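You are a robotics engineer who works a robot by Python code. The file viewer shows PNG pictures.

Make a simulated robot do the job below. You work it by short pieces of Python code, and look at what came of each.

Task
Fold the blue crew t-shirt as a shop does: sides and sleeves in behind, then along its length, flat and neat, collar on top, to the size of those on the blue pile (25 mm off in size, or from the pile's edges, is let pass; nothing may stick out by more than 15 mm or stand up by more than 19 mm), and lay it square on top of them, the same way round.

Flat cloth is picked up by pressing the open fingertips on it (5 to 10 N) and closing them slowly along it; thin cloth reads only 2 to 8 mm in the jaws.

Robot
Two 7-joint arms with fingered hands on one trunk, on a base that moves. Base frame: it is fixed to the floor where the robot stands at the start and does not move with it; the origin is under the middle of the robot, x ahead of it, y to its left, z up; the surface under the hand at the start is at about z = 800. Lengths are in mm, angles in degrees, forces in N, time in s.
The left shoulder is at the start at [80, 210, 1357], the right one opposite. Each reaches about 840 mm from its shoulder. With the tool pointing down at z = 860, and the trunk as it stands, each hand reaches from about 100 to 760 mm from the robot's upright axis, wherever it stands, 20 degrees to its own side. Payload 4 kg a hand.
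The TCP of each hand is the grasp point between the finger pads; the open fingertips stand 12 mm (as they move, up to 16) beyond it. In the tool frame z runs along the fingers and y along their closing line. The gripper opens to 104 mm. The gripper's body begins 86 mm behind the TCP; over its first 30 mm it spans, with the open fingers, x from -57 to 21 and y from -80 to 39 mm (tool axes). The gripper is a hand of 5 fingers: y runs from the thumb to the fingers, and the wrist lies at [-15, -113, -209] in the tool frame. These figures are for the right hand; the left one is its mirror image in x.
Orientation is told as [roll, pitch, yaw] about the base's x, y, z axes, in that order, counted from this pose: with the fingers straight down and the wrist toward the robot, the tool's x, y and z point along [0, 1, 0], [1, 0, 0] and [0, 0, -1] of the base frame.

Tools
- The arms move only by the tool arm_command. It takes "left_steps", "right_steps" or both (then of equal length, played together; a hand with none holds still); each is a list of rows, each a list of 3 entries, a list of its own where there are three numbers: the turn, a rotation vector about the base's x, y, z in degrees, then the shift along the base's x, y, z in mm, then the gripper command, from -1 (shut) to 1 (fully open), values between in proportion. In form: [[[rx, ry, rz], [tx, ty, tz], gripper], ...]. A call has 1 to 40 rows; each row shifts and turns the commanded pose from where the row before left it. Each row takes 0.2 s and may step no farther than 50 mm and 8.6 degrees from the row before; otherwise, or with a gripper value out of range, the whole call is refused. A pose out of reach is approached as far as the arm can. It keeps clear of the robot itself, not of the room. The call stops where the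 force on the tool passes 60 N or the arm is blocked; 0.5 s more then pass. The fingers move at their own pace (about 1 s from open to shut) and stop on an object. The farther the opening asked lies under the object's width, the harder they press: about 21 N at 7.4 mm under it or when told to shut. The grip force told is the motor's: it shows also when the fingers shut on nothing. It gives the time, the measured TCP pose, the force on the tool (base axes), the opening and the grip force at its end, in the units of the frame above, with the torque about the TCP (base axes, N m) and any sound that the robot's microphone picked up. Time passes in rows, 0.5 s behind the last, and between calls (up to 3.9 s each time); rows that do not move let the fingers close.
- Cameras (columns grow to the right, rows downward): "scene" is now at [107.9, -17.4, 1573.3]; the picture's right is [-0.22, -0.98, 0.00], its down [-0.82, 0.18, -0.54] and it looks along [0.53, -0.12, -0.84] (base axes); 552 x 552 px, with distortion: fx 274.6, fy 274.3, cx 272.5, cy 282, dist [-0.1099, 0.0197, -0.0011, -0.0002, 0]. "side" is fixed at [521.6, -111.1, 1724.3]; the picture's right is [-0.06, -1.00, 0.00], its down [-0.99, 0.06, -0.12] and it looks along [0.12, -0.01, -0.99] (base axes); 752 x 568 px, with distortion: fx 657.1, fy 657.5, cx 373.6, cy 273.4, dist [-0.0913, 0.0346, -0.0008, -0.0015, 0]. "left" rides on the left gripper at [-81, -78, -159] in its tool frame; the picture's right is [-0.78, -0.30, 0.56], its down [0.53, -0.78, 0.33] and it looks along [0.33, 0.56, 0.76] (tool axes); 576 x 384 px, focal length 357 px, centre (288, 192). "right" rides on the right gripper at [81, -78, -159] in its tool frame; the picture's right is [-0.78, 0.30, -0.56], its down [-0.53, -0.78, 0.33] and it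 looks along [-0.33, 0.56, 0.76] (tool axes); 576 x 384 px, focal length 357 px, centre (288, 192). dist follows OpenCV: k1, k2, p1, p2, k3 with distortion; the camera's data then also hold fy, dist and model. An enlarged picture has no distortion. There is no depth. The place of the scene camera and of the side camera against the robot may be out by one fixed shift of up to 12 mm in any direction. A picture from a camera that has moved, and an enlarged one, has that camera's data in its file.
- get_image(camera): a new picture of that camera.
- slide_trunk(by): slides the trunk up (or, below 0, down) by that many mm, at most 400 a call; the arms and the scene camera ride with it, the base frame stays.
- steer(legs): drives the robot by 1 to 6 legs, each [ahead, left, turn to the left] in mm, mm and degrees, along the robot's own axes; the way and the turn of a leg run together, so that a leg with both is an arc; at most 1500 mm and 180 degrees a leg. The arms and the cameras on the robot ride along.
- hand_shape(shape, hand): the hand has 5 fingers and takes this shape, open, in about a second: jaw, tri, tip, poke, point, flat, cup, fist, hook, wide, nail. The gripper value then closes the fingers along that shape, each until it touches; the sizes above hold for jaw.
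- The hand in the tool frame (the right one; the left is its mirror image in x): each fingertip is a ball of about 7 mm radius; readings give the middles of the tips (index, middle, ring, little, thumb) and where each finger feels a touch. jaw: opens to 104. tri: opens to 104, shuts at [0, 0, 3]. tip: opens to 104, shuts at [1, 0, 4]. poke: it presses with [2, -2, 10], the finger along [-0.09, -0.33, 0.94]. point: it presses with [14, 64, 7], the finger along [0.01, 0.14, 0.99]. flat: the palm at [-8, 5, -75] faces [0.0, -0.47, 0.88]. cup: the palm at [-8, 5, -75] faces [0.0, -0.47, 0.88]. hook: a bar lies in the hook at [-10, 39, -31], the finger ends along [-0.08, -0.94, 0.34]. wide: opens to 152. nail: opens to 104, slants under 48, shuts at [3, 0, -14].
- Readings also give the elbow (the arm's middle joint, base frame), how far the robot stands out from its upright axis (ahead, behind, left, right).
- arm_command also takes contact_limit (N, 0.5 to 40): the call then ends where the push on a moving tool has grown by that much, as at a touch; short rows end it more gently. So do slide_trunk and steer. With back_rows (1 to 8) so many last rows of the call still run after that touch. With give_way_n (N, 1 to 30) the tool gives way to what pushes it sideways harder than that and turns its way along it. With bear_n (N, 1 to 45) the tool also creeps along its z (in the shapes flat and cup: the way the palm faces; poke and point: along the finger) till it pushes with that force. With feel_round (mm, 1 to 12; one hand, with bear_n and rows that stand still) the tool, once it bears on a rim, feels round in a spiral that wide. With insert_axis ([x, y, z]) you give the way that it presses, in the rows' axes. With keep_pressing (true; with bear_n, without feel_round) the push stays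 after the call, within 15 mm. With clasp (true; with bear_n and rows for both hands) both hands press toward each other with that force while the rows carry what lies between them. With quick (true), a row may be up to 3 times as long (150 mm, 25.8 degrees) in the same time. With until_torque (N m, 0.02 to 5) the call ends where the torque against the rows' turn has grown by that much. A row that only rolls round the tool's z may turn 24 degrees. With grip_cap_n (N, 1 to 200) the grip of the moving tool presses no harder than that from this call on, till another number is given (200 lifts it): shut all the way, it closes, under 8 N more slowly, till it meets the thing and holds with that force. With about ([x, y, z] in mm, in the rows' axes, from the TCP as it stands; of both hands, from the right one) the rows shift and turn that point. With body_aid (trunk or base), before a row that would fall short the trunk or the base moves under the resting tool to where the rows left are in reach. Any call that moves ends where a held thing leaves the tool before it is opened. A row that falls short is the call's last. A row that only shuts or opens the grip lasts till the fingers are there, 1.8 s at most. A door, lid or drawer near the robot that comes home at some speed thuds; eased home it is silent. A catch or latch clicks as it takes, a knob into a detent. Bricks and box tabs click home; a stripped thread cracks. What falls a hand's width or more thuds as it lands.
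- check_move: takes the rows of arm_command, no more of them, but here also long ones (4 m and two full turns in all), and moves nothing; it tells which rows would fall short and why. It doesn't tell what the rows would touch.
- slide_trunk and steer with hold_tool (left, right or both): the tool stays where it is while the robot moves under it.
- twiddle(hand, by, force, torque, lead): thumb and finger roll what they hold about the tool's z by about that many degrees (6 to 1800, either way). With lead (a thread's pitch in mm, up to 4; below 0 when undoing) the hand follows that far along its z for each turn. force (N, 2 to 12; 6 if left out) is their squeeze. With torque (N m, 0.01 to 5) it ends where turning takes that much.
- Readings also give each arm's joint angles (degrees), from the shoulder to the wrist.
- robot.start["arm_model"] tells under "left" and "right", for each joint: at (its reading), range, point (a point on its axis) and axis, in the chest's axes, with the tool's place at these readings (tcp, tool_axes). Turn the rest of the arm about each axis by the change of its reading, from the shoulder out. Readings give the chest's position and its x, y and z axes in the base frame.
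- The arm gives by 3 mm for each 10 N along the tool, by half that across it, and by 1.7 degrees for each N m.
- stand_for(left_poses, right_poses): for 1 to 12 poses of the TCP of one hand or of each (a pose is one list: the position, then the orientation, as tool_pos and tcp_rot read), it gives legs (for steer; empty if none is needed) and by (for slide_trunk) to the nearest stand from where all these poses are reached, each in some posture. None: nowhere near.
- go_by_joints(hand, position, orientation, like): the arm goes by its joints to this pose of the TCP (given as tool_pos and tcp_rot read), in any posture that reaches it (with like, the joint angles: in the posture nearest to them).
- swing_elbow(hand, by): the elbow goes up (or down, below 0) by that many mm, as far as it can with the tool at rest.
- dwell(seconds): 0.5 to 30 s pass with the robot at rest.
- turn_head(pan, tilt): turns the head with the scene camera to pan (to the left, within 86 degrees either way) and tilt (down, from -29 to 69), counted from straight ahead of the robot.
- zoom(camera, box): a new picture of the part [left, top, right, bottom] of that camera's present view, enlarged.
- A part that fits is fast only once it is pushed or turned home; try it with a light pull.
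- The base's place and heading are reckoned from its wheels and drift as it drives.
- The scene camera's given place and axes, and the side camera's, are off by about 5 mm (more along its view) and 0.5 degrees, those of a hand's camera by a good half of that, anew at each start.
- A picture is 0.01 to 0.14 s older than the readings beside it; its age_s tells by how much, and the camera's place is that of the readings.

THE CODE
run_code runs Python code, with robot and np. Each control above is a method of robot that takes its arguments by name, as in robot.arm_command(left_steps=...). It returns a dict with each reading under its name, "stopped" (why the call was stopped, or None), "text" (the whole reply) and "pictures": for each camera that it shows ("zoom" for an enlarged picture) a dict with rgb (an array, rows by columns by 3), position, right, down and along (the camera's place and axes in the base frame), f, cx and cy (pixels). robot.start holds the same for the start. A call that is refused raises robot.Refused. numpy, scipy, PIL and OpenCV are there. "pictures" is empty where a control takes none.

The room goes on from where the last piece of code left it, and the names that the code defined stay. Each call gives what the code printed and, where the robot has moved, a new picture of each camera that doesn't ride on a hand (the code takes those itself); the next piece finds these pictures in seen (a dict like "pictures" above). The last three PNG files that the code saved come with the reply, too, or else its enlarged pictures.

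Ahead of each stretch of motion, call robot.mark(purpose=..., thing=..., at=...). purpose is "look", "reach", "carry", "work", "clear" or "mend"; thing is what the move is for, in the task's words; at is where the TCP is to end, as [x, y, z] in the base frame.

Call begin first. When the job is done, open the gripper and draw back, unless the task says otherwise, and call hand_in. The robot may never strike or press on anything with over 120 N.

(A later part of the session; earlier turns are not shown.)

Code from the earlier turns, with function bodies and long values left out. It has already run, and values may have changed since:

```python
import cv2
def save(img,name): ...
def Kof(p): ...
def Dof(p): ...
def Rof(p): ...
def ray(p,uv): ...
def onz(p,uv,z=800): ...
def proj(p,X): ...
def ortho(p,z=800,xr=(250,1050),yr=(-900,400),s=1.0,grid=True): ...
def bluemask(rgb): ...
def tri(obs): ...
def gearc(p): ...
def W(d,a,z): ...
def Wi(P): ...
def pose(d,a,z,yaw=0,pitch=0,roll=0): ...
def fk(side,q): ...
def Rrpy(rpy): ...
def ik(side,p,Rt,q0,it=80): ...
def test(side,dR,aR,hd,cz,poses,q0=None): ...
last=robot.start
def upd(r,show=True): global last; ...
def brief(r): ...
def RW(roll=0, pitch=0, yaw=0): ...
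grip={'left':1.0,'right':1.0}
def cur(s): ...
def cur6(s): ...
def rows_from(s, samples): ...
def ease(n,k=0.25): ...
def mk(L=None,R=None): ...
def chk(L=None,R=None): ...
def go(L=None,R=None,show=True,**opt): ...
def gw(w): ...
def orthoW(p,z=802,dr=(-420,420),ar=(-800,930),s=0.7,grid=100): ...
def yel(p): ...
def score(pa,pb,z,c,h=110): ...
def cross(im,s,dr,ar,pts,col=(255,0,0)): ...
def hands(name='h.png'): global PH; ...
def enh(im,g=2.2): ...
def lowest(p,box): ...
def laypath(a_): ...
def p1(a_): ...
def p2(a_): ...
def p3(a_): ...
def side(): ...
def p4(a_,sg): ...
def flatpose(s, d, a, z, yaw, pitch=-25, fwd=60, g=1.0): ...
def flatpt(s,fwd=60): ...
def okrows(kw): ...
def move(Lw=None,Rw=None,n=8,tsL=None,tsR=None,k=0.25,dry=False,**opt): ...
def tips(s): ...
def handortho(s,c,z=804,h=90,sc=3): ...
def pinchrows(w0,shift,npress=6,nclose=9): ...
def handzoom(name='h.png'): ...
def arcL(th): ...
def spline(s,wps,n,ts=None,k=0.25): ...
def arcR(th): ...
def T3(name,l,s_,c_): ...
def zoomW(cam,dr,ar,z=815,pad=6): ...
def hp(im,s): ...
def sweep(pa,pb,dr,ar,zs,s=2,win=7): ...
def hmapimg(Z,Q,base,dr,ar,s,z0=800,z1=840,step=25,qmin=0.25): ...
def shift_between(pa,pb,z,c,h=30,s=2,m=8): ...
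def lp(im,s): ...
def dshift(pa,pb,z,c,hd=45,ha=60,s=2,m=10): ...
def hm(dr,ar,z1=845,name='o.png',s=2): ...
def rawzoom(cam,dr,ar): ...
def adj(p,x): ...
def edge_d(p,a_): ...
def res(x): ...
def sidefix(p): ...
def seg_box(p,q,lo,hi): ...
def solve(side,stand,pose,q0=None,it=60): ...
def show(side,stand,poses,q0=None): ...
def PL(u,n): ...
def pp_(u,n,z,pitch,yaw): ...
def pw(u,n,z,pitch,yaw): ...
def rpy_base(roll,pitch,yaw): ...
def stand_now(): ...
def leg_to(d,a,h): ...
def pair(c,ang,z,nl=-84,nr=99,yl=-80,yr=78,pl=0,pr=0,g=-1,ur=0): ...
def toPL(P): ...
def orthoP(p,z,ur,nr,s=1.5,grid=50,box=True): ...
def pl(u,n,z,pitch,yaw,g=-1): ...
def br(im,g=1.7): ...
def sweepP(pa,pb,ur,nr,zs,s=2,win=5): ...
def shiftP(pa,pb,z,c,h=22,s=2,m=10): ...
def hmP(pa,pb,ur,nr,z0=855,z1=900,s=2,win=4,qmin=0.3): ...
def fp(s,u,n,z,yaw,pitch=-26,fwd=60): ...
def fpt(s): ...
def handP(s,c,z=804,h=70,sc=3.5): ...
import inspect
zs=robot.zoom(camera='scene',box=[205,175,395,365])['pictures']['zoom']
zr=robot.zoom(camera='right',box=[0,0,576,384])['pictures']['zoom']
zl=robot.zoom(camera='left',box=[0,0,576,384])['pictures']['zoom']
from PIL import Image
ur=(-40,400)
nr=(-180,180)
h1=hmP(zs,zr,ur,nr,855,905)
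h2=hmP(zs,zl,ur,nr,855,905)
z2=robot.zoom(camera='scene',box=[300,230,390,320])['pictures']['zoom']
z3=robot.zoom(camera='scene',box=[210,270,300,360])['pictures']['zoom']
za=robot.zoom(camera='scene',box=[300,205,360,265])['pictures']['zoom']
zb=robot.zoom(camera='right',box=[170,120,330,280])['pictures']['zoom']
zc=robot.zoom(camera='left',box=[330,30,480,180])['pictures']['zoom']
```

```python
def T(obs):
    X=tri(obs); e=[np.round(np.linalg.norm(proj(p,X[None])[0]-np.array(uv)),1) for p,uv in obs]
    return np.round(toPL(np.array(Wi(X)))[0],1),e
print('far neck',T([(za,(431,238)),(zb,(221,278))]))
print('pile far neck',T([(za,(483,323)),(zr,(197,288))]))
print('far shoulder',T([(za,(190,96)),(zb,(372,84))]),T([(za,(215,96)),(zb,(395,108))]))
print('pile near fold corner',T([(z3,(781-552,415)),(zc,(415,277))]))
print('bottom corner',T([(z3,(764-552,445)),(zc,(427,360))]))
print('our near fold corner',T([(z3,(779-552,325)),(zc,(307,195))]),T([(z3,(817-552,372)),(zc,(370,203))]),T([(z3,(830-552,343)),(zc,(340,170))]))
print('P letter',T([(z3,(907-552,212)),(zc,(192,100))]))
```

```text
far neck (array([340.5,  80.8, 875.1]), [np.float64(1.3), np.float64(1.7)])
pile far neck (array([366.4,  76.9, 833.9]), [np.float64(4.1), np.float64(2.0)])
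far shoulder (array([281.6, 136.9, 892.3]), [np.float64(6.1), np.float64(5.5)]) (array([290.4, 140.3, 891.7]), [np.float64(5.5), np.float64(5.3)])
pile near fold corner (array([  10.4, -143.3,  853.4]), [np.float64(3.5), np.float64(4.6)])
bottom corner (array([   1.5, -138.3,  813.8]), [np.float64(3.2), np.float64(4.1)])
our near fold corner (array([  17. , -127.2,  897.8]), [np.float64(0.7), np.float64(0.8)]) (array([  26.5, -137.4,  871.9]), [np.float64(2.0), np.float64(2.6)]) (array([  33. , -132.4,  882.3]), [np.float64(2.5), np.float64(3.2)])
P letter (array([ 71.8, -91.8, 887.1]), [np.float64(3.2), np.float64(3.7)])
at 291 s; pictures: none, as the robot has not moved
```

```python
tgt=pl(318,-58,932,0,62,gw(24))
robot.mark(purpose='reach',thing='near shoulder of the blue crew t-shirt, to smooth it',at=list(map(float,W(*tgt[:3]))))
r=move(None,[tgt],n=7)
zs=robot.zoom(camera='scene',box=[205,175,395,365])['pictures']['zoom']
zr=robot.zoom(camera='right',box=[0,0,576,384])['pictures']['zoom']
Image.fromarray(br(zs['rgb'])).save('a.png');Image.fromarray(br(zr['rgb'])).save('b.png')
Image.fromarray(hmP(zs,zr,(100,400),(-180,180),855,905)).save('c.png')
```

```text
t 293.4 stopped None base [179.5, -778.8, -7.6] chest [181.1, -777.8, 1218.6]
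  left dAz [-110.4 -178.2  949.9] rot [0.3, 0.1, -58.5] F [-1.9, -0.6, 2.6] w 94.7 g 0.0 q [  19.   13.   -4.  126.   38. -115.  -42.] elb [-353. -139.  921.]
  right dAz [  26.5 -563.2  931.9] rot [-0.2, 0.3, 51.5] F [0.1, -1.4, 1.2] w 26.0 g 0.0 q [   1.   33.   22.   94.   27. -115.  -66.] elb [-227. -564.  956.]
at 295 s; pictures: scene, side, a.png, b.png, c.png
```

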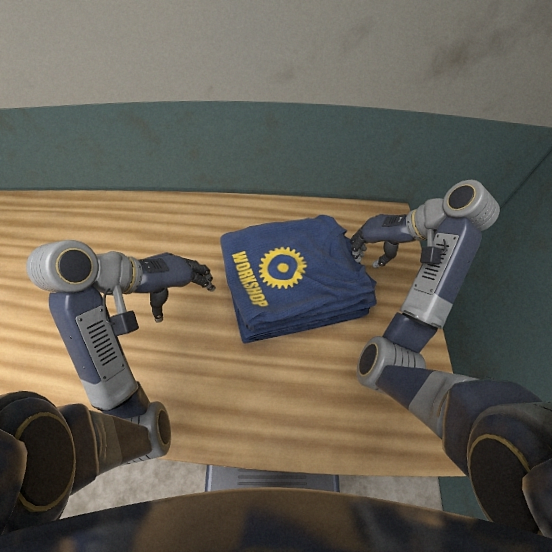

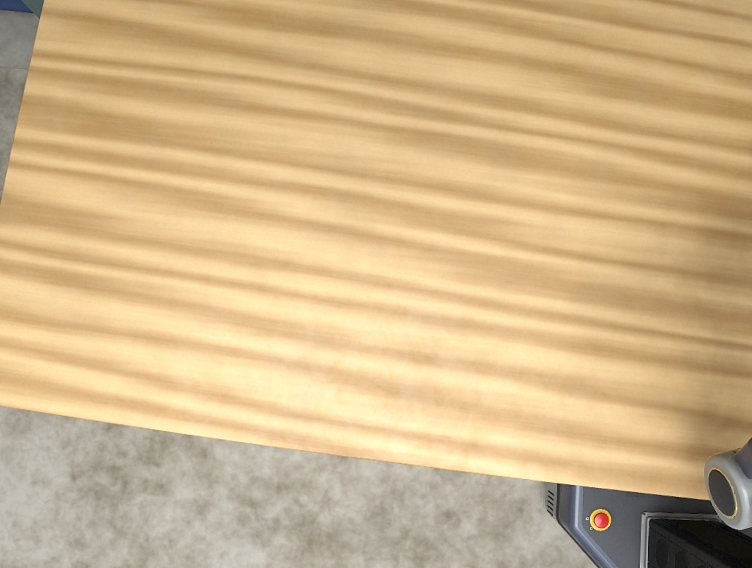

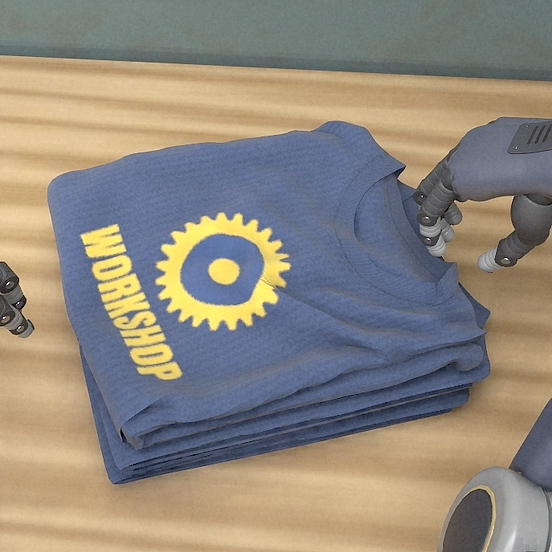

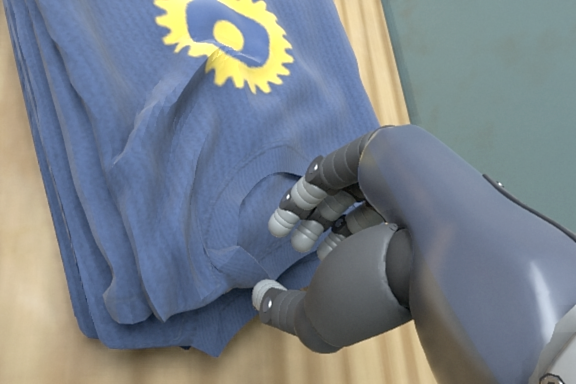

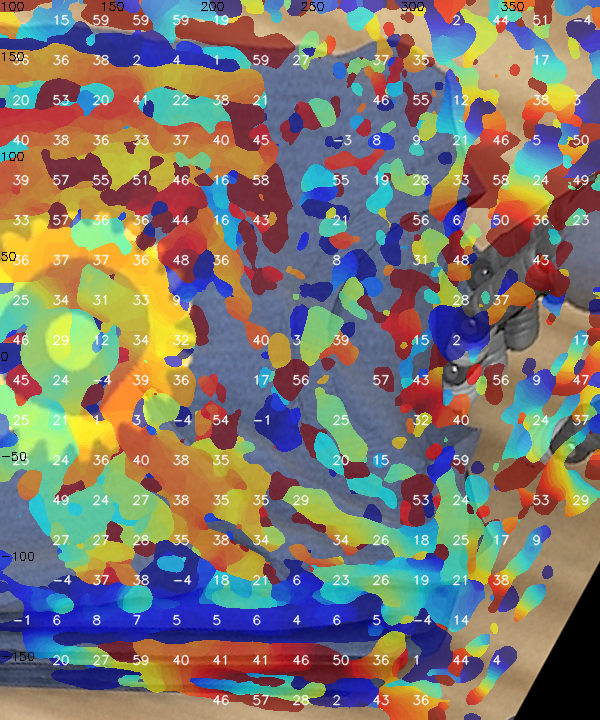

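```python
zb=robot.zoom(camera='right',box=[90,180,330,370])['pictures']['zoom']
za=robot.zoom(camera='scene',box=[325,245,385,305])['pictures']['zoom']
Image.fromarray(br(za['rgb'])).save('a.png');Image.fromarray(cv2.resize(br(zb['rgb']),None,fx=1.5,fy=1.5,interpolation=cv2.INTER_CUBIC)).save('b.png');print(zb['rgb'].shape)
```

```text
(384, 576, 3)
at 297 s; pictures: a.png, b.png
```

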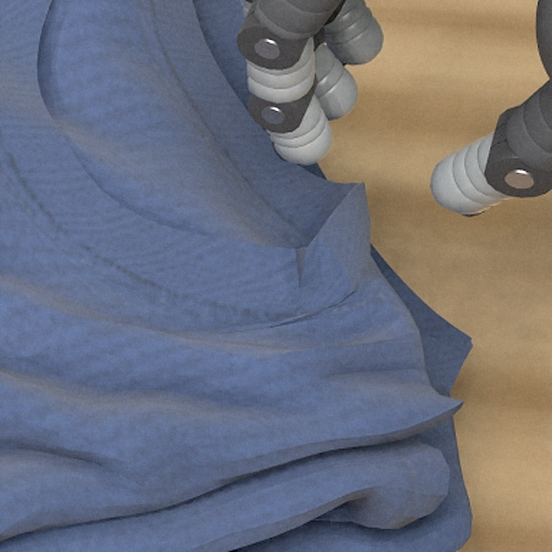

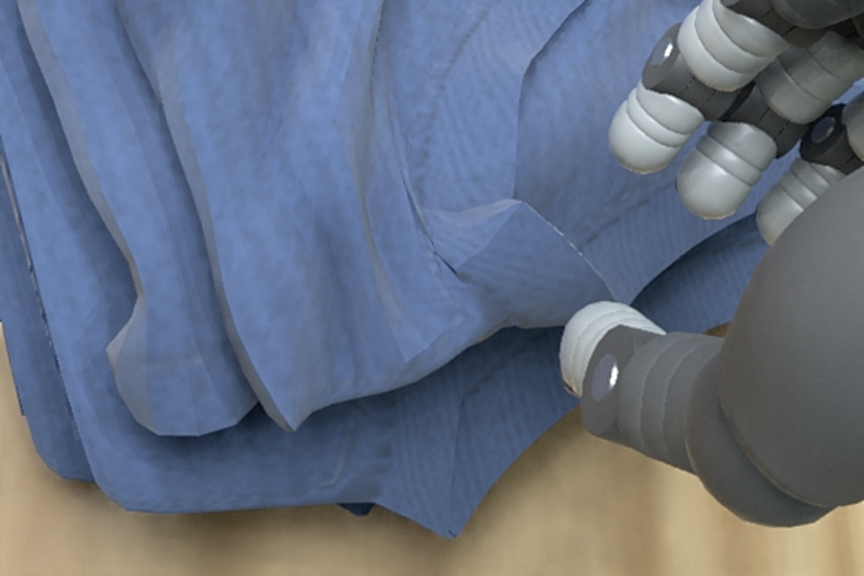

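```python
b=lambda x,y:(x/1.5,y/1.5)
print('neck tip',T([(za,(364,182)),(zb,b(628,305))]))
print('kink',T([(za,(301,248)),(zb,b(518,200))]))
print('shoulder corner',T([(za,(463,401)),(zb,b(291,431))]))
print('pile neck',T([(za,(472,342)),(zb,b(452,538))]))
print('seam dent',T([(za,(371,255)),(zb,b(510,327))]))
print('hem corner',T([(za,(405,528)),(zb,b(130,425))]))
print(toPL(np.array([Wi(x) for x in [np.array(last['right']['tool_pos'])]])) if 'right' in last and 'tool_pos' in last['right'] else list(last.keys()))
print(toPL(np.array(tips('right'))))
```

```text
neck tip (array([330.5, -43.2, 889.9]), [np.float64(10.4), np.float64(9.0)])
kink (array([302.4, -61.4, 893.4]), [np.float64(8.6), np.float64(7.7)])
shoulder corner (array([ 328.5, -112.2,  882.1]), [np.float64(3.9), np.float64(4.1)])
pile neck (array([368.7, -71.6, 832.5]), [np.float64(5.4), np.float64(4.8)])
seam dent (array([326.2, -63.6, 880.6]), [np.float64(1.4), np.float64(1.3)])
hem corner (array([ 317.3, -129. ,  844.7]), [np.float64(1.3), np.float64(1.4)])
['stopped', 'text', 'time_s', 'left_tool_pos', 'left_tcp_rot', 'left_force', 'left_ft_torque', 'left_width', 'left_grasp_force', 'left_shape', 'left_fingertips', 'left_joint angles', 'left_elbow', 'right_tool_pos', 'right_tcp_rot', 'right_force', 'right_ft_torque', 'right_width', 'right_grasp_force', 'right_shape', 'right_fingertips', 'right_joint angles', 'right_elbow', "right joints allow a turn about the tool's z of", 'trunk travel left (down, up)', 'robot x, y, heading', 'stands out', 'chest position', 'chest axes', 'head pan, tilt', 'pictures']
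[[299.5 -49.7 927.8]
 [311.9 -37.5 926.8]
 [323.8 -25.8 932.2]
 [332.9 -14.8 944.1]
 [331.  -72.7 928.9]]
at 297 s; pictures: none, as the robot has not moved
```

```python
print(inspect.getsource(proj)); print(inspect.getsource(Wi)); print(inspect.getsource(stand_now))
tp=np.array(tips('right')); X=np.array([W(*t) for t in tp])
im=br(za['rgb']).copy()
for x in proj(za,X): cv2.circle(im,(int(x[0]),int(x[1])),int(7/700*za['f']),(255,0,0),1)
im2=br(zb['rgb']).copy()
for x,xx in zip(proj(zb,X),X): cv2.circle(im2,(int(x[0]),int(x[1])),int(7/np.linalg.norm(xx-np.array(zb['position']))*zb['f']),(255,0,0),1)
Image.fromarray(im).save('a.png');Image.fromarray(im2).save('b.png')
pr=robot.get_image(camera='right')['pictures']['right']; ps=robot.zoom(camera='scene',box=[215,150,425,360])['pictures']['zoom']
Image.fromarray(np.hstack([br(orthoP(ps,801,(100,460),(-260,300),1.4)),br(orthoP(pr,801,(100,460),(-260,300),1.4))])).save('c.png')
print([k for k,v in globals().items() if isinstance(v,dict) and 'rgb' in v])
```

```text
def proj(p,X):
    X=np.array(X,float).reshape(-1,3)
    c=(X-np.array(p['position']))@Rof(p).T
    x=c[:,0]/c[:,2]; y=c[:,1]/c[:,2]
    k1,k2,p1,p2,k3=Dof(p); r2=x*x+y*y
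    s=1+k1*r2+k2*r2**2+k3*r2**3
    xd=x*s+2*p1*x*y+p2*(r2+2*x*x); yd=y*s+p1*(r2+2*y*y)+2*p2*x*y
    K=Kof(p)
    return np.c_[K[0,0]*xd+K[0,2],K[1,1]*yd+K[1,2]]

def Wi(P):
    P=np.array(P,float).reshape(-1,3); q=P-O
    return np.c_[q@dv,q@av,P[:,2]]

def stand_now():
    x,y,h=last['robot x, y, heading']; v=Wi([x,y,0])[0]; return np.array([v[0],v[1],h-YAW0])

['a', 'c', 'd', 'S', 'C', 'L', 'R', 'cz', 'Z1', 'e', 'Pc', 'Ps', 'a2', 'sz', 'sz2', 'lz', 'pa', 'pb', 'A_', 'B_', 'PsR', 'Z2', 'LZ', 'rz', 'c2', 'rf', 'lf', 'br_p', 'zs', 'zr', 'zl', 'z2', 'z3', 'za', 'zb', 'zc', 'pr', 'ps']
at 299 s; pictures: a.png, b.png, c.png
```

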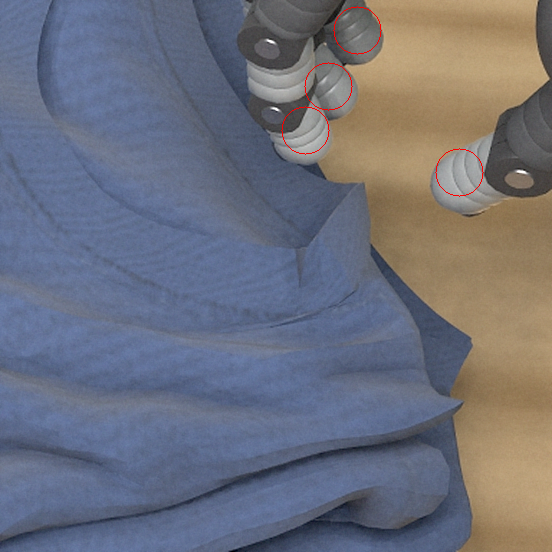

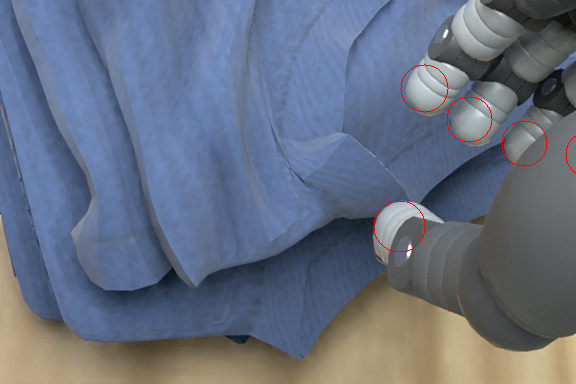

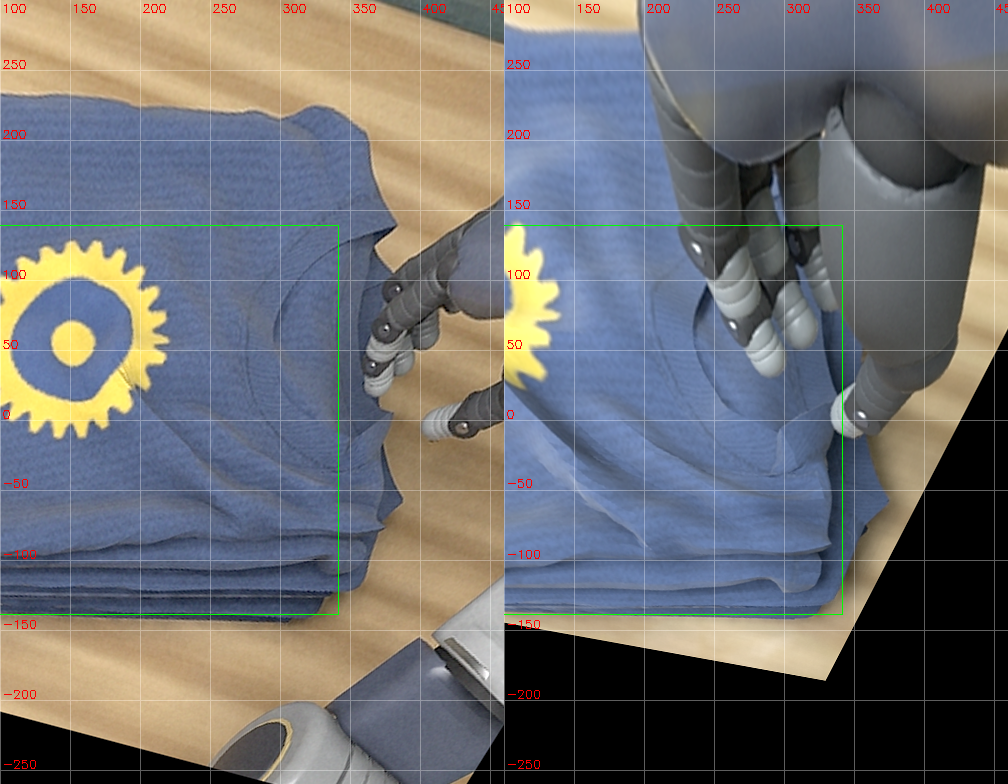

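```python
p=seen['scene']
for uv in [(505,195),(548,158)]:
    d_=ray(p,uv)[0]; P0=np.array(p['position']); 
    a0=Wi(P0)[0]; a1=Wi(P0+d_)[0]-a0; t=(397-a0[0])/a1[0]; print('wall corner',np.round(a0+t*a1))
print(np.round(last['right_fingertips']))
def tippose(u,n,zc,yaw,w=60,pitch=0):
    # pose that puts the middle between index and middle fingertips (ball centres) at u,n,zc
    c=np.array([-2.5,(w+14)/2,6.5]); return list(np.array(list(PL(u,n))+[zc])-Rrpy([0,pitch,yaw])@c)+[0,pitch,yaw,gw(w)]
for yaw in (70,80,90):
    print(yaw,np.round(tippose(320,-80,900,yaw)))
    move(None,[tippose(320,-80,905,yaw),tippose(320,-80,862,yaw),tippose(340,-100,862,yaw)],n=12,dry=True)
    move(None,[tippose(320,0,925,yaw),tippose(315,95,905,yaw),tippose(315,95,862,yaw),tippose(340,98,862,yaw)],n=20,dry=True)
```

```text
wall corner [  397. -1129.   856.]
wall corner [  397. -1168.  1007.]
[[  7.  19.   4.]
 [-10.  19.   5.]
 [-27.  19.  -0.]
 [-41.  21. -12.]
 [  0. -20.   3.]]
70 [  -8. -606.  906.    0.    0.   70.    0.]
NOT MOVED, rows 12 every row is in reach
right fingertips at the last pose, as now bent (base frame): [[574.0, -1097.0, 865.0], [589.0, -1106.0, 865.0], [603.0, -1114.0, 869.0], [616.0, -1120.0, 881.0], [559.0, -1134.0, 865.0]]
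NOT MOVED, rows 20 every row is in reach
right fingertips at the last pose, as now bent (base frame): [[770.0, -1072.0, 865.0], [785.0, -1080.0, 865.0], [800.0, -1089.0, 869.0], [813.0, -1095.0, 881.0], [756.0, -1108.0, 866.0]]
80 [  -2. -608.  906.    0.    0.   80.    0.]
NOT MOVED, rows 12 every row is in reach
right fingertips at the last pose, as now bent (base frame): [[576.0, -1100.0, 865.0], [592.0, -1106.0, 865.0], [608.0, -1112.0, 869.0], [622.0, -1115.0, 881.0], [568.0, -1138.0, 865.0]]
NOT MOVED, rows 20 every row is in reach
right fingertips at the last pose, as now bent (base frame): [[773.0, -1075.0, 865.0], [788.0, -1081.0, 865.0], [804.0, -1087.0, 869.0], [818.0, -1090.0, 881.0], [764.0, -1113.0, 866.0]]
90 [   4. -609.  906.    0.    0.   90.    0.]
NOT MOVED, rows 12 every row is in reach
right fingertips at the last pose, as now bent (base frame): [[579.0, -1102.0, 865.0], [596.0, -1105.0, 864.0], [612.0, -1108.0, 868.0], [626.0, -1109.0, 880.0], [577.0, -1141.0, 865.0]]
NOT MOVED, rows 20 every row is in reach
right fingertips at the last pose, as now bent (base frame): [[775.0, -1077.0, 865.0], [792.0, -1080.0, 865.0], [809.0, -1083.0, 869.0], [823.0, -1084.0, 881.0], [774.0, -1116.0, 866.0]]
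at 303 s; pictures: scene, side
```

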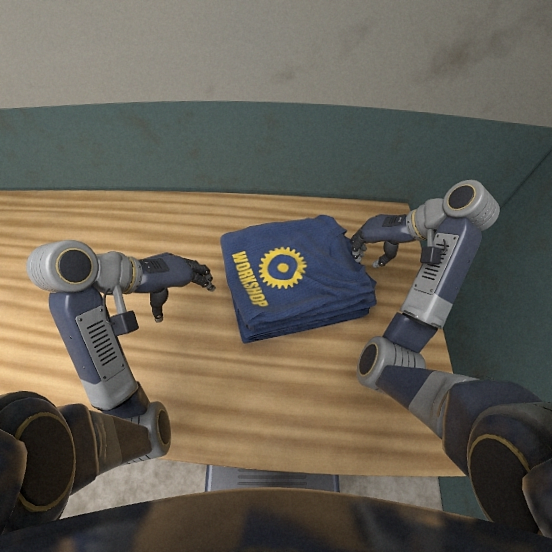

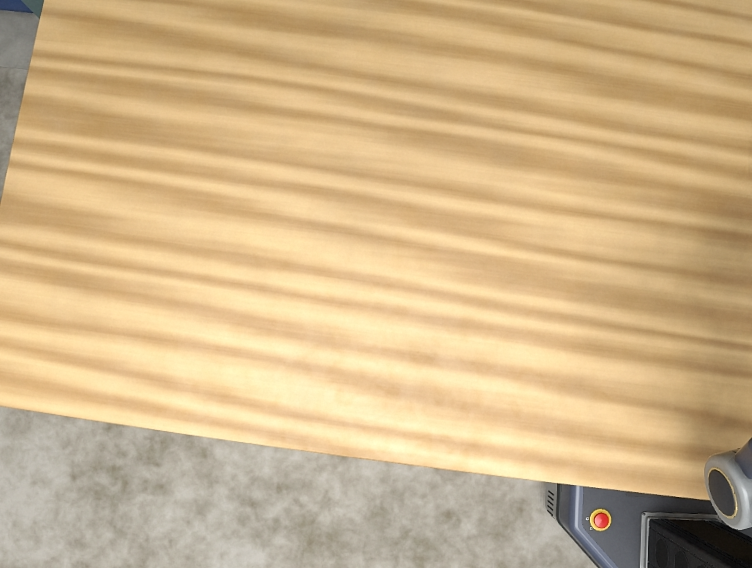

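```python
t1=tippose(319,-79,897,85,w=56)
robot.mark(purpose='reach',thing='near shoulder of the blue crew t-shirt, to draw it out to the pile edge',at=list(map(float,W(*tippose(319,-79,866,85,w=56)[:3]))))
r=move(None,[tippose(316,-68,915,76,w=50),t1],n=7)
print(np.round(toPL(np.array(tips('right'))),1))
zb=robot.zoom(camera='right',box=[60,120,420,360])['pictures']['zoom']
za=robot.zoom(camera='scene',box=[325,245,385,305])['pictures']['zoom']
Image.fromarray(br(za['rgb'])).save('a.png');Image.fromarray(cv2.resize(br(zb['rgb']),None,fx=1.5,fy=1.5,interpolation=cv2.INTER_CUBIC)).save('b.png')
Image.fromarray(br(orthoP(zb,875,(230,400),(-170,30),3,25))).save('c.png')
```

```text
t 305.8 stopped None base [179.5, -778.8, -7.6] chest [181.0, -778.0, 1219.0]
  left dAz [-110.6 -178.3  950.5] rot [0.3, 0.1, -58.5] F [-2.7, 0.0, 2.3] w 94.7 g 0.1 q [  19.   13.   -4.  126.   38. -115.  -42.] elb [-353. -139.  921.]
  right dAz [   1.9 -606.5  903.8] rot [0.2, -0.2, 74.1] F [-2.8, -0.5, 1.5] w 54.0 g 0.1 q [  36.   35.  -18.   83.   53. -115.  -79.] elb [-248. -667.  961.]
[[ 317.   -87.2  899.8]
 [ 324.1  -71.   899.5]
 [ 330.5  -55.8  904. ]
 [ 332.8  -40.6  915.5]
 [ 384.  -109.6  900.8]]
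at 307 s; pictures: scene, side, a.png, b.png, c.png
```

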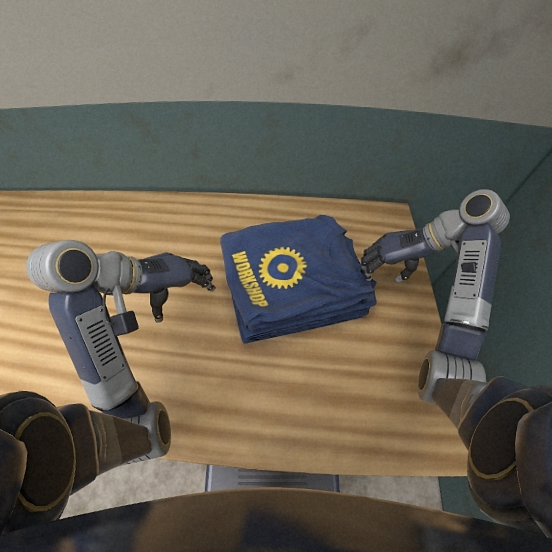

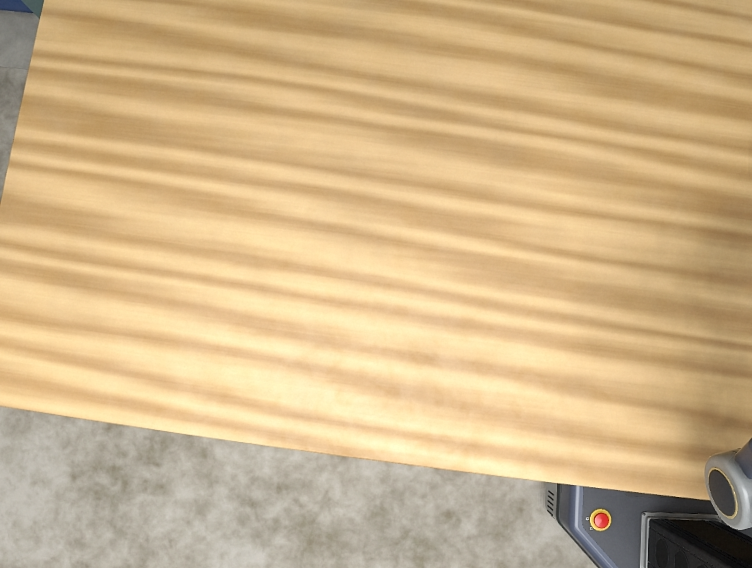

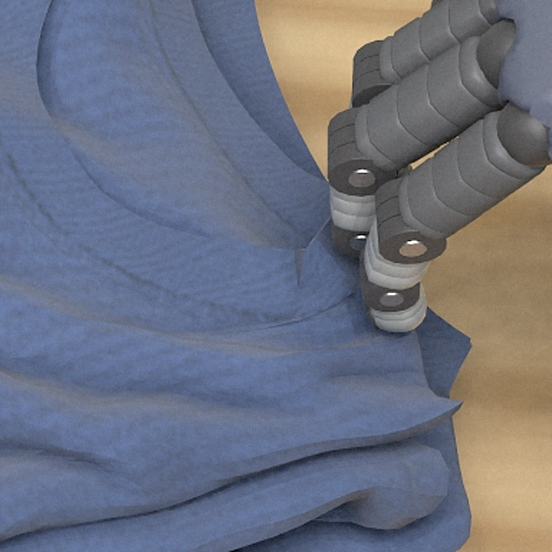

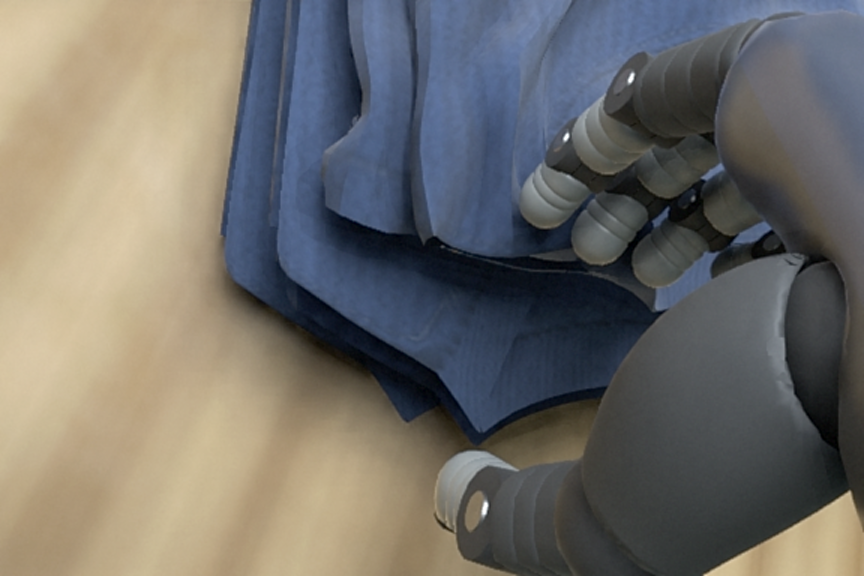

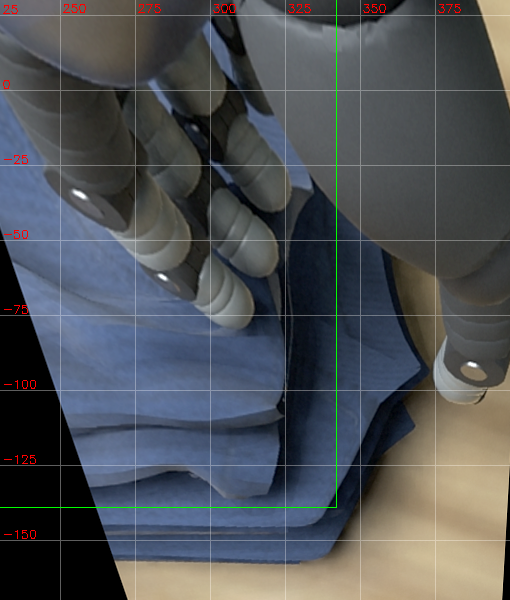

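```python
zc=robot.zoom(camera='right',box=[180,190,350,300])['pictures']['zoom']
Image.fromarray(cv2.resize((255*(zc['rgb']/255.)**0.55).astype(np.uint8),None,fx=1.8,fy=1.8,interpolation=cv2.INTER_CUBIC)).save('a.png')
print(toPL(Wi(zc['position'])),toPL(Wi(pr['position'])))
def fromzoom(box,uv,W_=576,H_=384):
    # approx map of old zoom px to full picture px
    cx=(box[0]+box[2])/2; cy=(box[1]+box[3])/2; s=max((box[2]-box[0])/W_,(box[3]-box[1])/H_); return (cx+(uv[0]-W_/2)*s,cy+(uv[1]-H_/2)*s)
old=lambda x,y: fromzoom([90,180,330,370],(x/1.5,y/1.5))
print(old(452,538),old(291,431))
Image.fromarray(cv2.resize(br(pr['rgb'])[200:384,60:336],None,fx=3,fy=3,interpolation=cv2.INTER_CUBIC)).save('b.png')
```

```text
[[ 392.1 -199.5 1063.6]] [[ 314.4 -169.9 1091.7]]
(216.5972222222222, 357.46527777777777) (163.48958333333331, 322.17013888888886)
at 309 s; pictures: a.png, b.png
```

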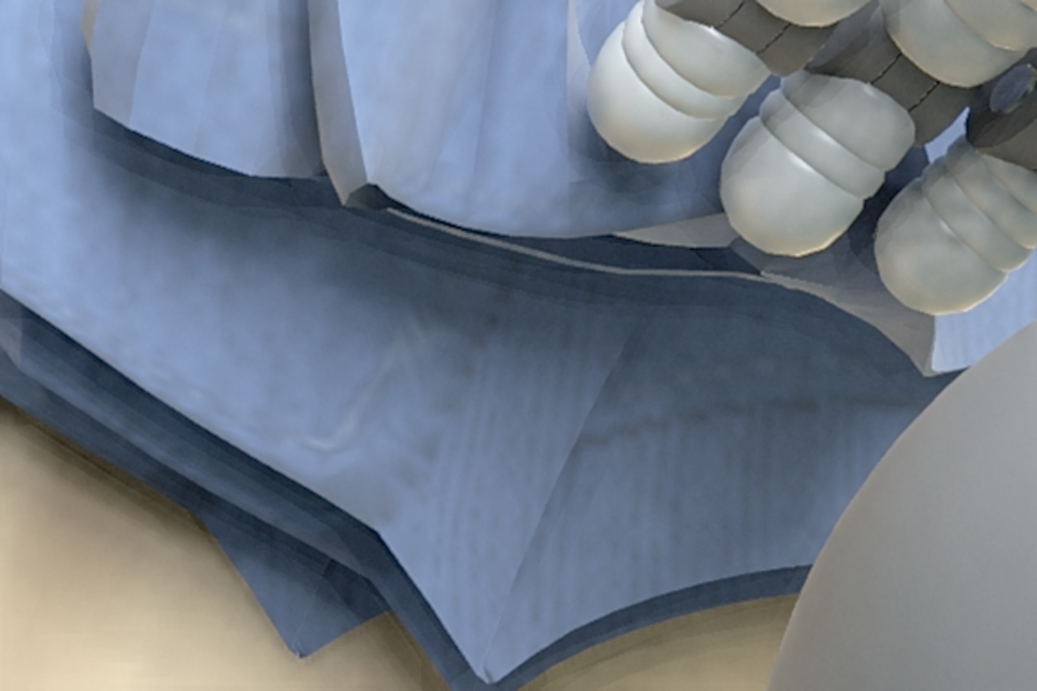

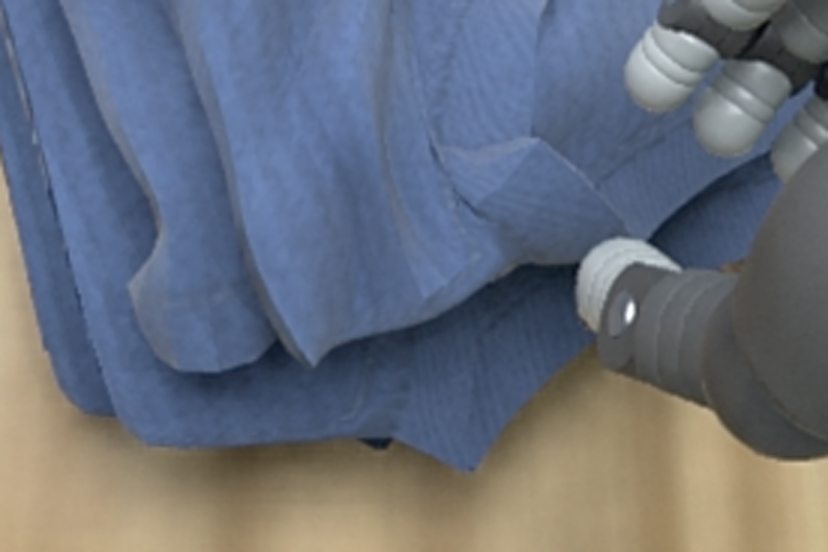

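```python
o=lambda x,y:(60+x/3-0.33,200+y/3-0.33); c_=lambda x,y:(x/1.8,y/1.8); b=lambda x,y:(x/1.5,y/1.5)
print('pile neck',T([(pr,o(471,472)),(zc,c_(487,683))]))
print('pile collar start',T([(pr,o(392,437)),(zc,c_(380,530))]))
print('pile stitch end',T([(pr,o(348,422)),(zc,c_(312,446))]))
print('pile shoulder corner',T([(pr,o(135,437)),(zb,b(280,272))]))
print('lower neck',T([(pr,o(384,450)),(zc,c_(300,657))]))
print('bottom corner',T([(pr,o(72,408)),(zb,b(230,280))]))
print('our shoulder corner',T([(pr,o(314,367)),(zc,c_(368,184))]),T([(pr,o(314,367)),(zc,c_(345,205))]))
print('hem corner',T([(pr,o(170,368)),(zc,c_(95,108))]),T([(pr,o(246,366)),(zc,c_(248,176))]))
print('our neck tip',T([(za,(364,182)),(zc,c_(930,375))]),T([(za,(364,182)),(zc,c_(935,315))]))
```

```text
pile neck (array([366.3, -73.4, 841.8]), [np.float64(0.0), np.float64(0.0)])
pile collar start (array([351. , -89.4, 846.3]), [np.float64(0.1), np.float64(0.4)])
pile stitch end (array([343.4, -98.8, 849.8]), [np.float64(0.8), np.float64(2.6)])
pile shoulder corner (array([ 329.3, -136.6,  850.6]), [np.float64(0.3), np.float64(0.5)])
lower neck (array([359.3, -78.2, 803.1]), [np.float64(0.2), np.float64(0.6)])
bottom corner (array([ 321.4, -140. ,  810.5]), [np.float64(1.4), np.float64(1.9)])
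our shoulder corner (array([ 327.8, -113.1,  890.1]), [np.float64(0.1), np.float64(0.4)]) (array([ 328. , -111.8,  883.7]), [np.float64(1.1), np.float64(3.3)])
hem corner (array([ 318.8, -132.8,  873.8]), [np.float64(2.3), np.float64(6.8)]) (array([ 324. , -120.1,  877.5]), [np.float64(1.0), np.float64(2.9)])
our neck tip (array([336. , -39.4, 880.5]), [np.float64(4.5), np.float64(5.8)]) (array([331.4, -44. , 887.8]), [np.float64(3.4), np.float64(4.4)])
at 309 s; pictures: none, as the robot has not moved
```

```python
def tippose(u,n,zc,yaw,w=56,pitch=0):
    c=np.array([-1.8,(w+12)/2,4.3]); return list(np.array(list(PL(u,n))+[zc])-Rrpy([0,pitch,yaw])@c)+[0,pitch,yaw,gw(w)]
print(np.round(tippose(320.5,-79,899.6,85),1),cur6('right'),grip)
r=move(None,[tippose(319,-64,901,85),tippose(319,-60,893,85),tippose(319,-60,876,85)],n=6)
g=grip['right']
r=robot.arm_command(right_steps=[[[0,0,0],[0,0,-1.5],g]]*16,contact_limit=6); upd(r)
print(np.round(toPL(np.array(tips('right'))),1)); print(r['text'][:1500])
zb=robot.zoom(camera='right',box=[90,100,390,300])['pictures']['zoom']
za=robot.zoom(camera='scene',box=[325,245,385,305])['pictures']['zoom']
Image.fromarray(br(za['rgb'])).save('a.png');Image.fromarray(cv2.resize(br(zb['rgb']),None,fx=1.5,fy=1.5,interpolation=cv2.INTER_CUBIC)).save('b.png')
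```

```text
[   3.2 -605.9  903.9    0.     0.    85.     0.1] [   1.9 -606.5  903.8    0.2   -0.2   84.8] {'left': 0.9999999999999998, 'right': 0.07692307692307686}
t 312.7 stopped None base [179.5, -778.8, -7.6] chest [180.9, -778.0, 1219.2]
  left dAz [-110.6 -178.3  950.5] rot [0.4, 0.1, -58.5] F [-2.4, -1.2, 2.5] w 94.7 g 0.0 q [  19.   13.   -4.  126.   38. -115.  -42.] elb [-353. -139.  921.]
  right dAz [  21.3 -597.8  880.2] rot [-0.2, -0.2, 74.4] F [-1.2, -0.9, 0.4] w 54.0 g 0.0 q [  40.   37.  -28.   78.   57. -107.  -80.] elb [-249. -683.  967.]
t 314.7 stopped stopped in row 6 (right hand): the force on the tool changed by as much as was asked; the commanded pose now lies on the row's line, as far along as the tool got base [179.5, -778.8, -7.6] chest [180.7, -777.8, 1219.2]
  left dAz [-110.9 -178.3  950.5] rot [0.3, 0.1, -58.5] F [-2.5, 0.1, 1.5] w 94.7 g 0.1 q [  19.   13.   -4.  126.   38. -115.  -42.] elb [-353. -139.  921.]
  right dAz [  20.8 -598.5  876. ] rot [-0.2, -0.4, 74.4] F [0.3, -1.0, 3.6] w 55.6 g 0.0 q [  40.   36.  -28.   77.   56. -107.  -80.] elb [-251. -682.  966.]
[[314.2 -66.8 871.3]
 [321.7 -50.5 872.6]
 [328.6 -35.5 876.5]
 [330.8 -20.4 888.1]
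 [382.4 -89.1 872.8]]
time_s: 314.7
left_tool_pos: [564.9, -654.1, 950.5]
left_tcp_rot: [0.3, 0.1, -58.5]
left_force: [-2.5, 0.1, 1.5]
left_ft_torque: [-0.06, -0.3, 0.19]
left_width: 94.7
left_grasp_force: 0.1
left_shape: jaw
left_fingertips: [[-6.1, 59.5, 3.3], [12.0, 59.1, 4.3], [27.9, 59.9, 0.6], [42.7, 56.0, -19.3], [0.3, -59.2, 1.4]]
left_joint angles: [18.6, 13.0, -3.9, 125.5, 38.1, -115.1, -41.9]
left_elbow: [334.0, -570.0, 921.0]
right_tool_pos: [616.3, -1091.5, 876.0]
right_tcp_rot: [-0.2, -0.4, 74.4]
right_force: [0.3, -1.0, 3.6]
right_ft_torque: [0.03, -0.03, 0.05]
right_width: 55.6
right_grasp_force: 0.0
right_shape: jaw
right_fingertips: [[6.3, 35.6, 4.9], [-11.6, 35.1, 3.7], [-28.1, 34.6, -0.2], [-43.0, 38.5, -11.7], [0.3, -35.8, 2.9]]
right_joint angles: [40.0, 36.3, -27.9, 77.4, 56.4, -107.0, -80.3]
right_elbow: [334.0, -1123.0, 966.0]
right joints allow a turn about the tool's z of: [160.0, -120.0]
trunk travel left (down, up): [-593.0, 247.0]
robot x, y, heading: [179.5, -778.8, -7.6]
stands out: [540.0, 270.0, 320.0, 420.0]
chest position: [180.7, -777.8, 1219.2]
chest axes: [[0.9912, -0.1323, -0.0008], [0.1323, 0.9912, 0.0], [0.0008, -0.0001, 1.0]]
head pan, tilt: [0.0, 58.0]
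stopped in row 6 (right hand): the force on the tool changed by as much as was asked; the commanded pose now lies on the row's line, as far along as the tool got
at 316 s; pictures: scene, side, a.png, b.png
```

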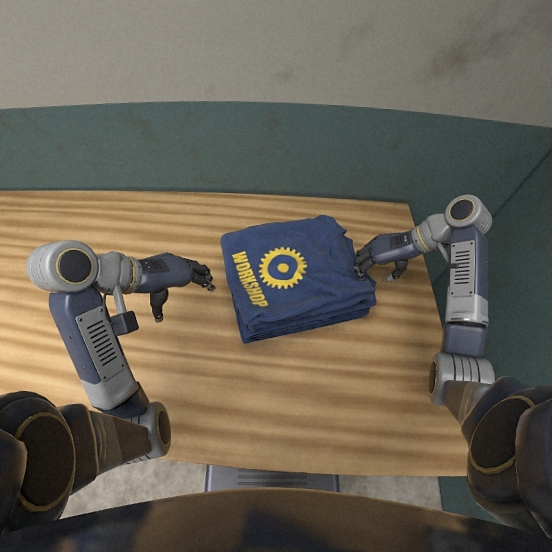

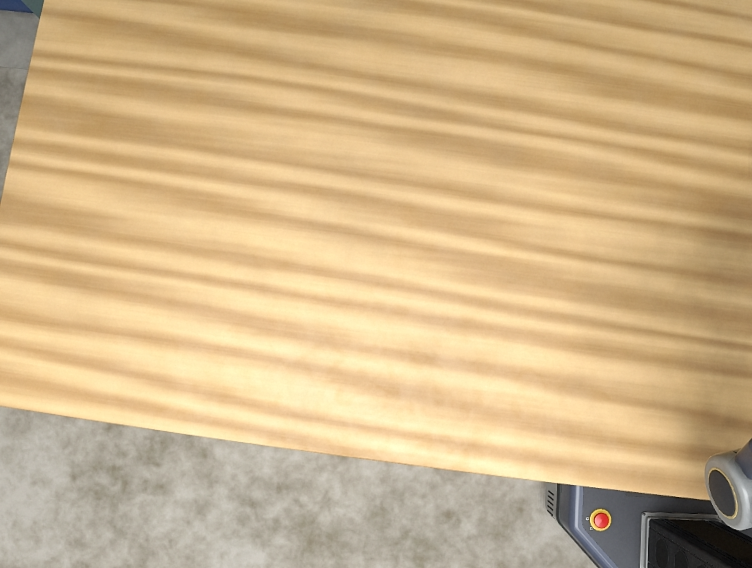

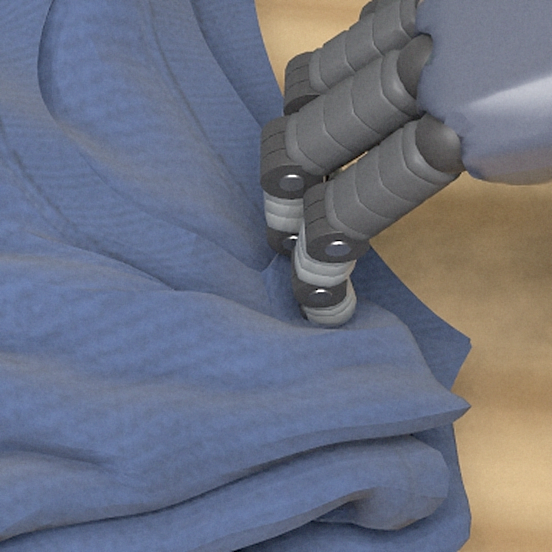

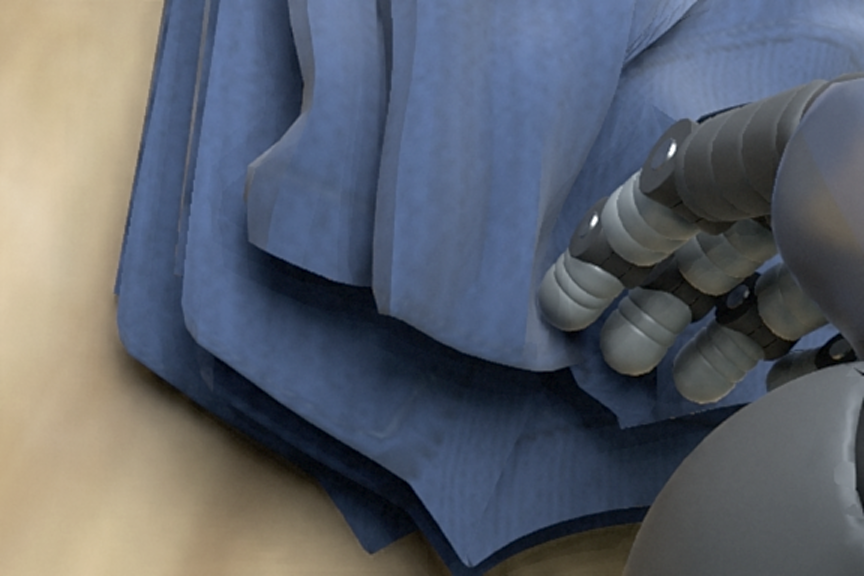

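```python
def bvec(du,dn,dz=0):
    return list(map(float,np.array(W(*PL(du,dn),dz))-np.array(W(*PL(0,0),0))))
v=np.array(bvec(20,-23)); g=grip['right']
robot.mark(purpose='work',thing='draw the near shoulder of the blue crew t-shirt out to the pile edge',at=list(map(float,np.array(last['right_tool_pos'])+v)))
e=np.diff(np.r_[0,ease(10,0.25)])
r=robot.arm_command(right_steps=[[[0,0,0],[0,0,0],g]]*2+[[[0,0,0],list(map(float,v*k)),g] for k in e],bear_n=5); upd(r)
print(np.round(toPL(np.array(tips('right'))),1))
zb=robot.zoom(camera='right',box=[30,60,420,320])['pictures']['zoom']
zs=robot.zoom(camera='scene',box=[205,175,395,365])['pictures']['zoom']
Image.fromarray(br(zs['rgb'])).save('a.png');Image.fromarray(cv2.resize(br(zb['rgb']),None,fx=1.5,fy=1.5,interpolation=cv2.INTER_CUBIC)).save('b.png')
Image.fromarray(br(orthoP(zs,880,(-40,400),(-180,180),2))).save('c.png')
```

```text
t 319.4 stopped None base [179.5, -778.8, -7.6] chest [180.7, -777.9, 1219.2]
  left dAz [-110.8 -178.4  950.6] rot [0.4, 0.1, -58.5] F [-2.4, 0.5, 2.5] w 94.7 g 0.0 q [  19.   13.   -4.  126.   38. -115.  -42.] elb [-353. -139.  921.]
  right dAz [   5.6 -624.8  871.8] rot [-0.2, -0.3, 74.4] F [-0.1, -0.8, 3.0] w 55.2 g 0.0 q [  44.   35.  -27.   78.   56. -110.  -84.] elb [-262. -686.  962.]
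[[ 335.6  -89.6  867.9]
 [ 342.   -73.1  868.3]
 [ 348.9  -58.1  872.3]
 [ 351.1  -42.9  883.9]
 [ 402.7 -111.6  868.7]]
at 321 s; pictures: scene, side, a.png, b.png, c.png
```

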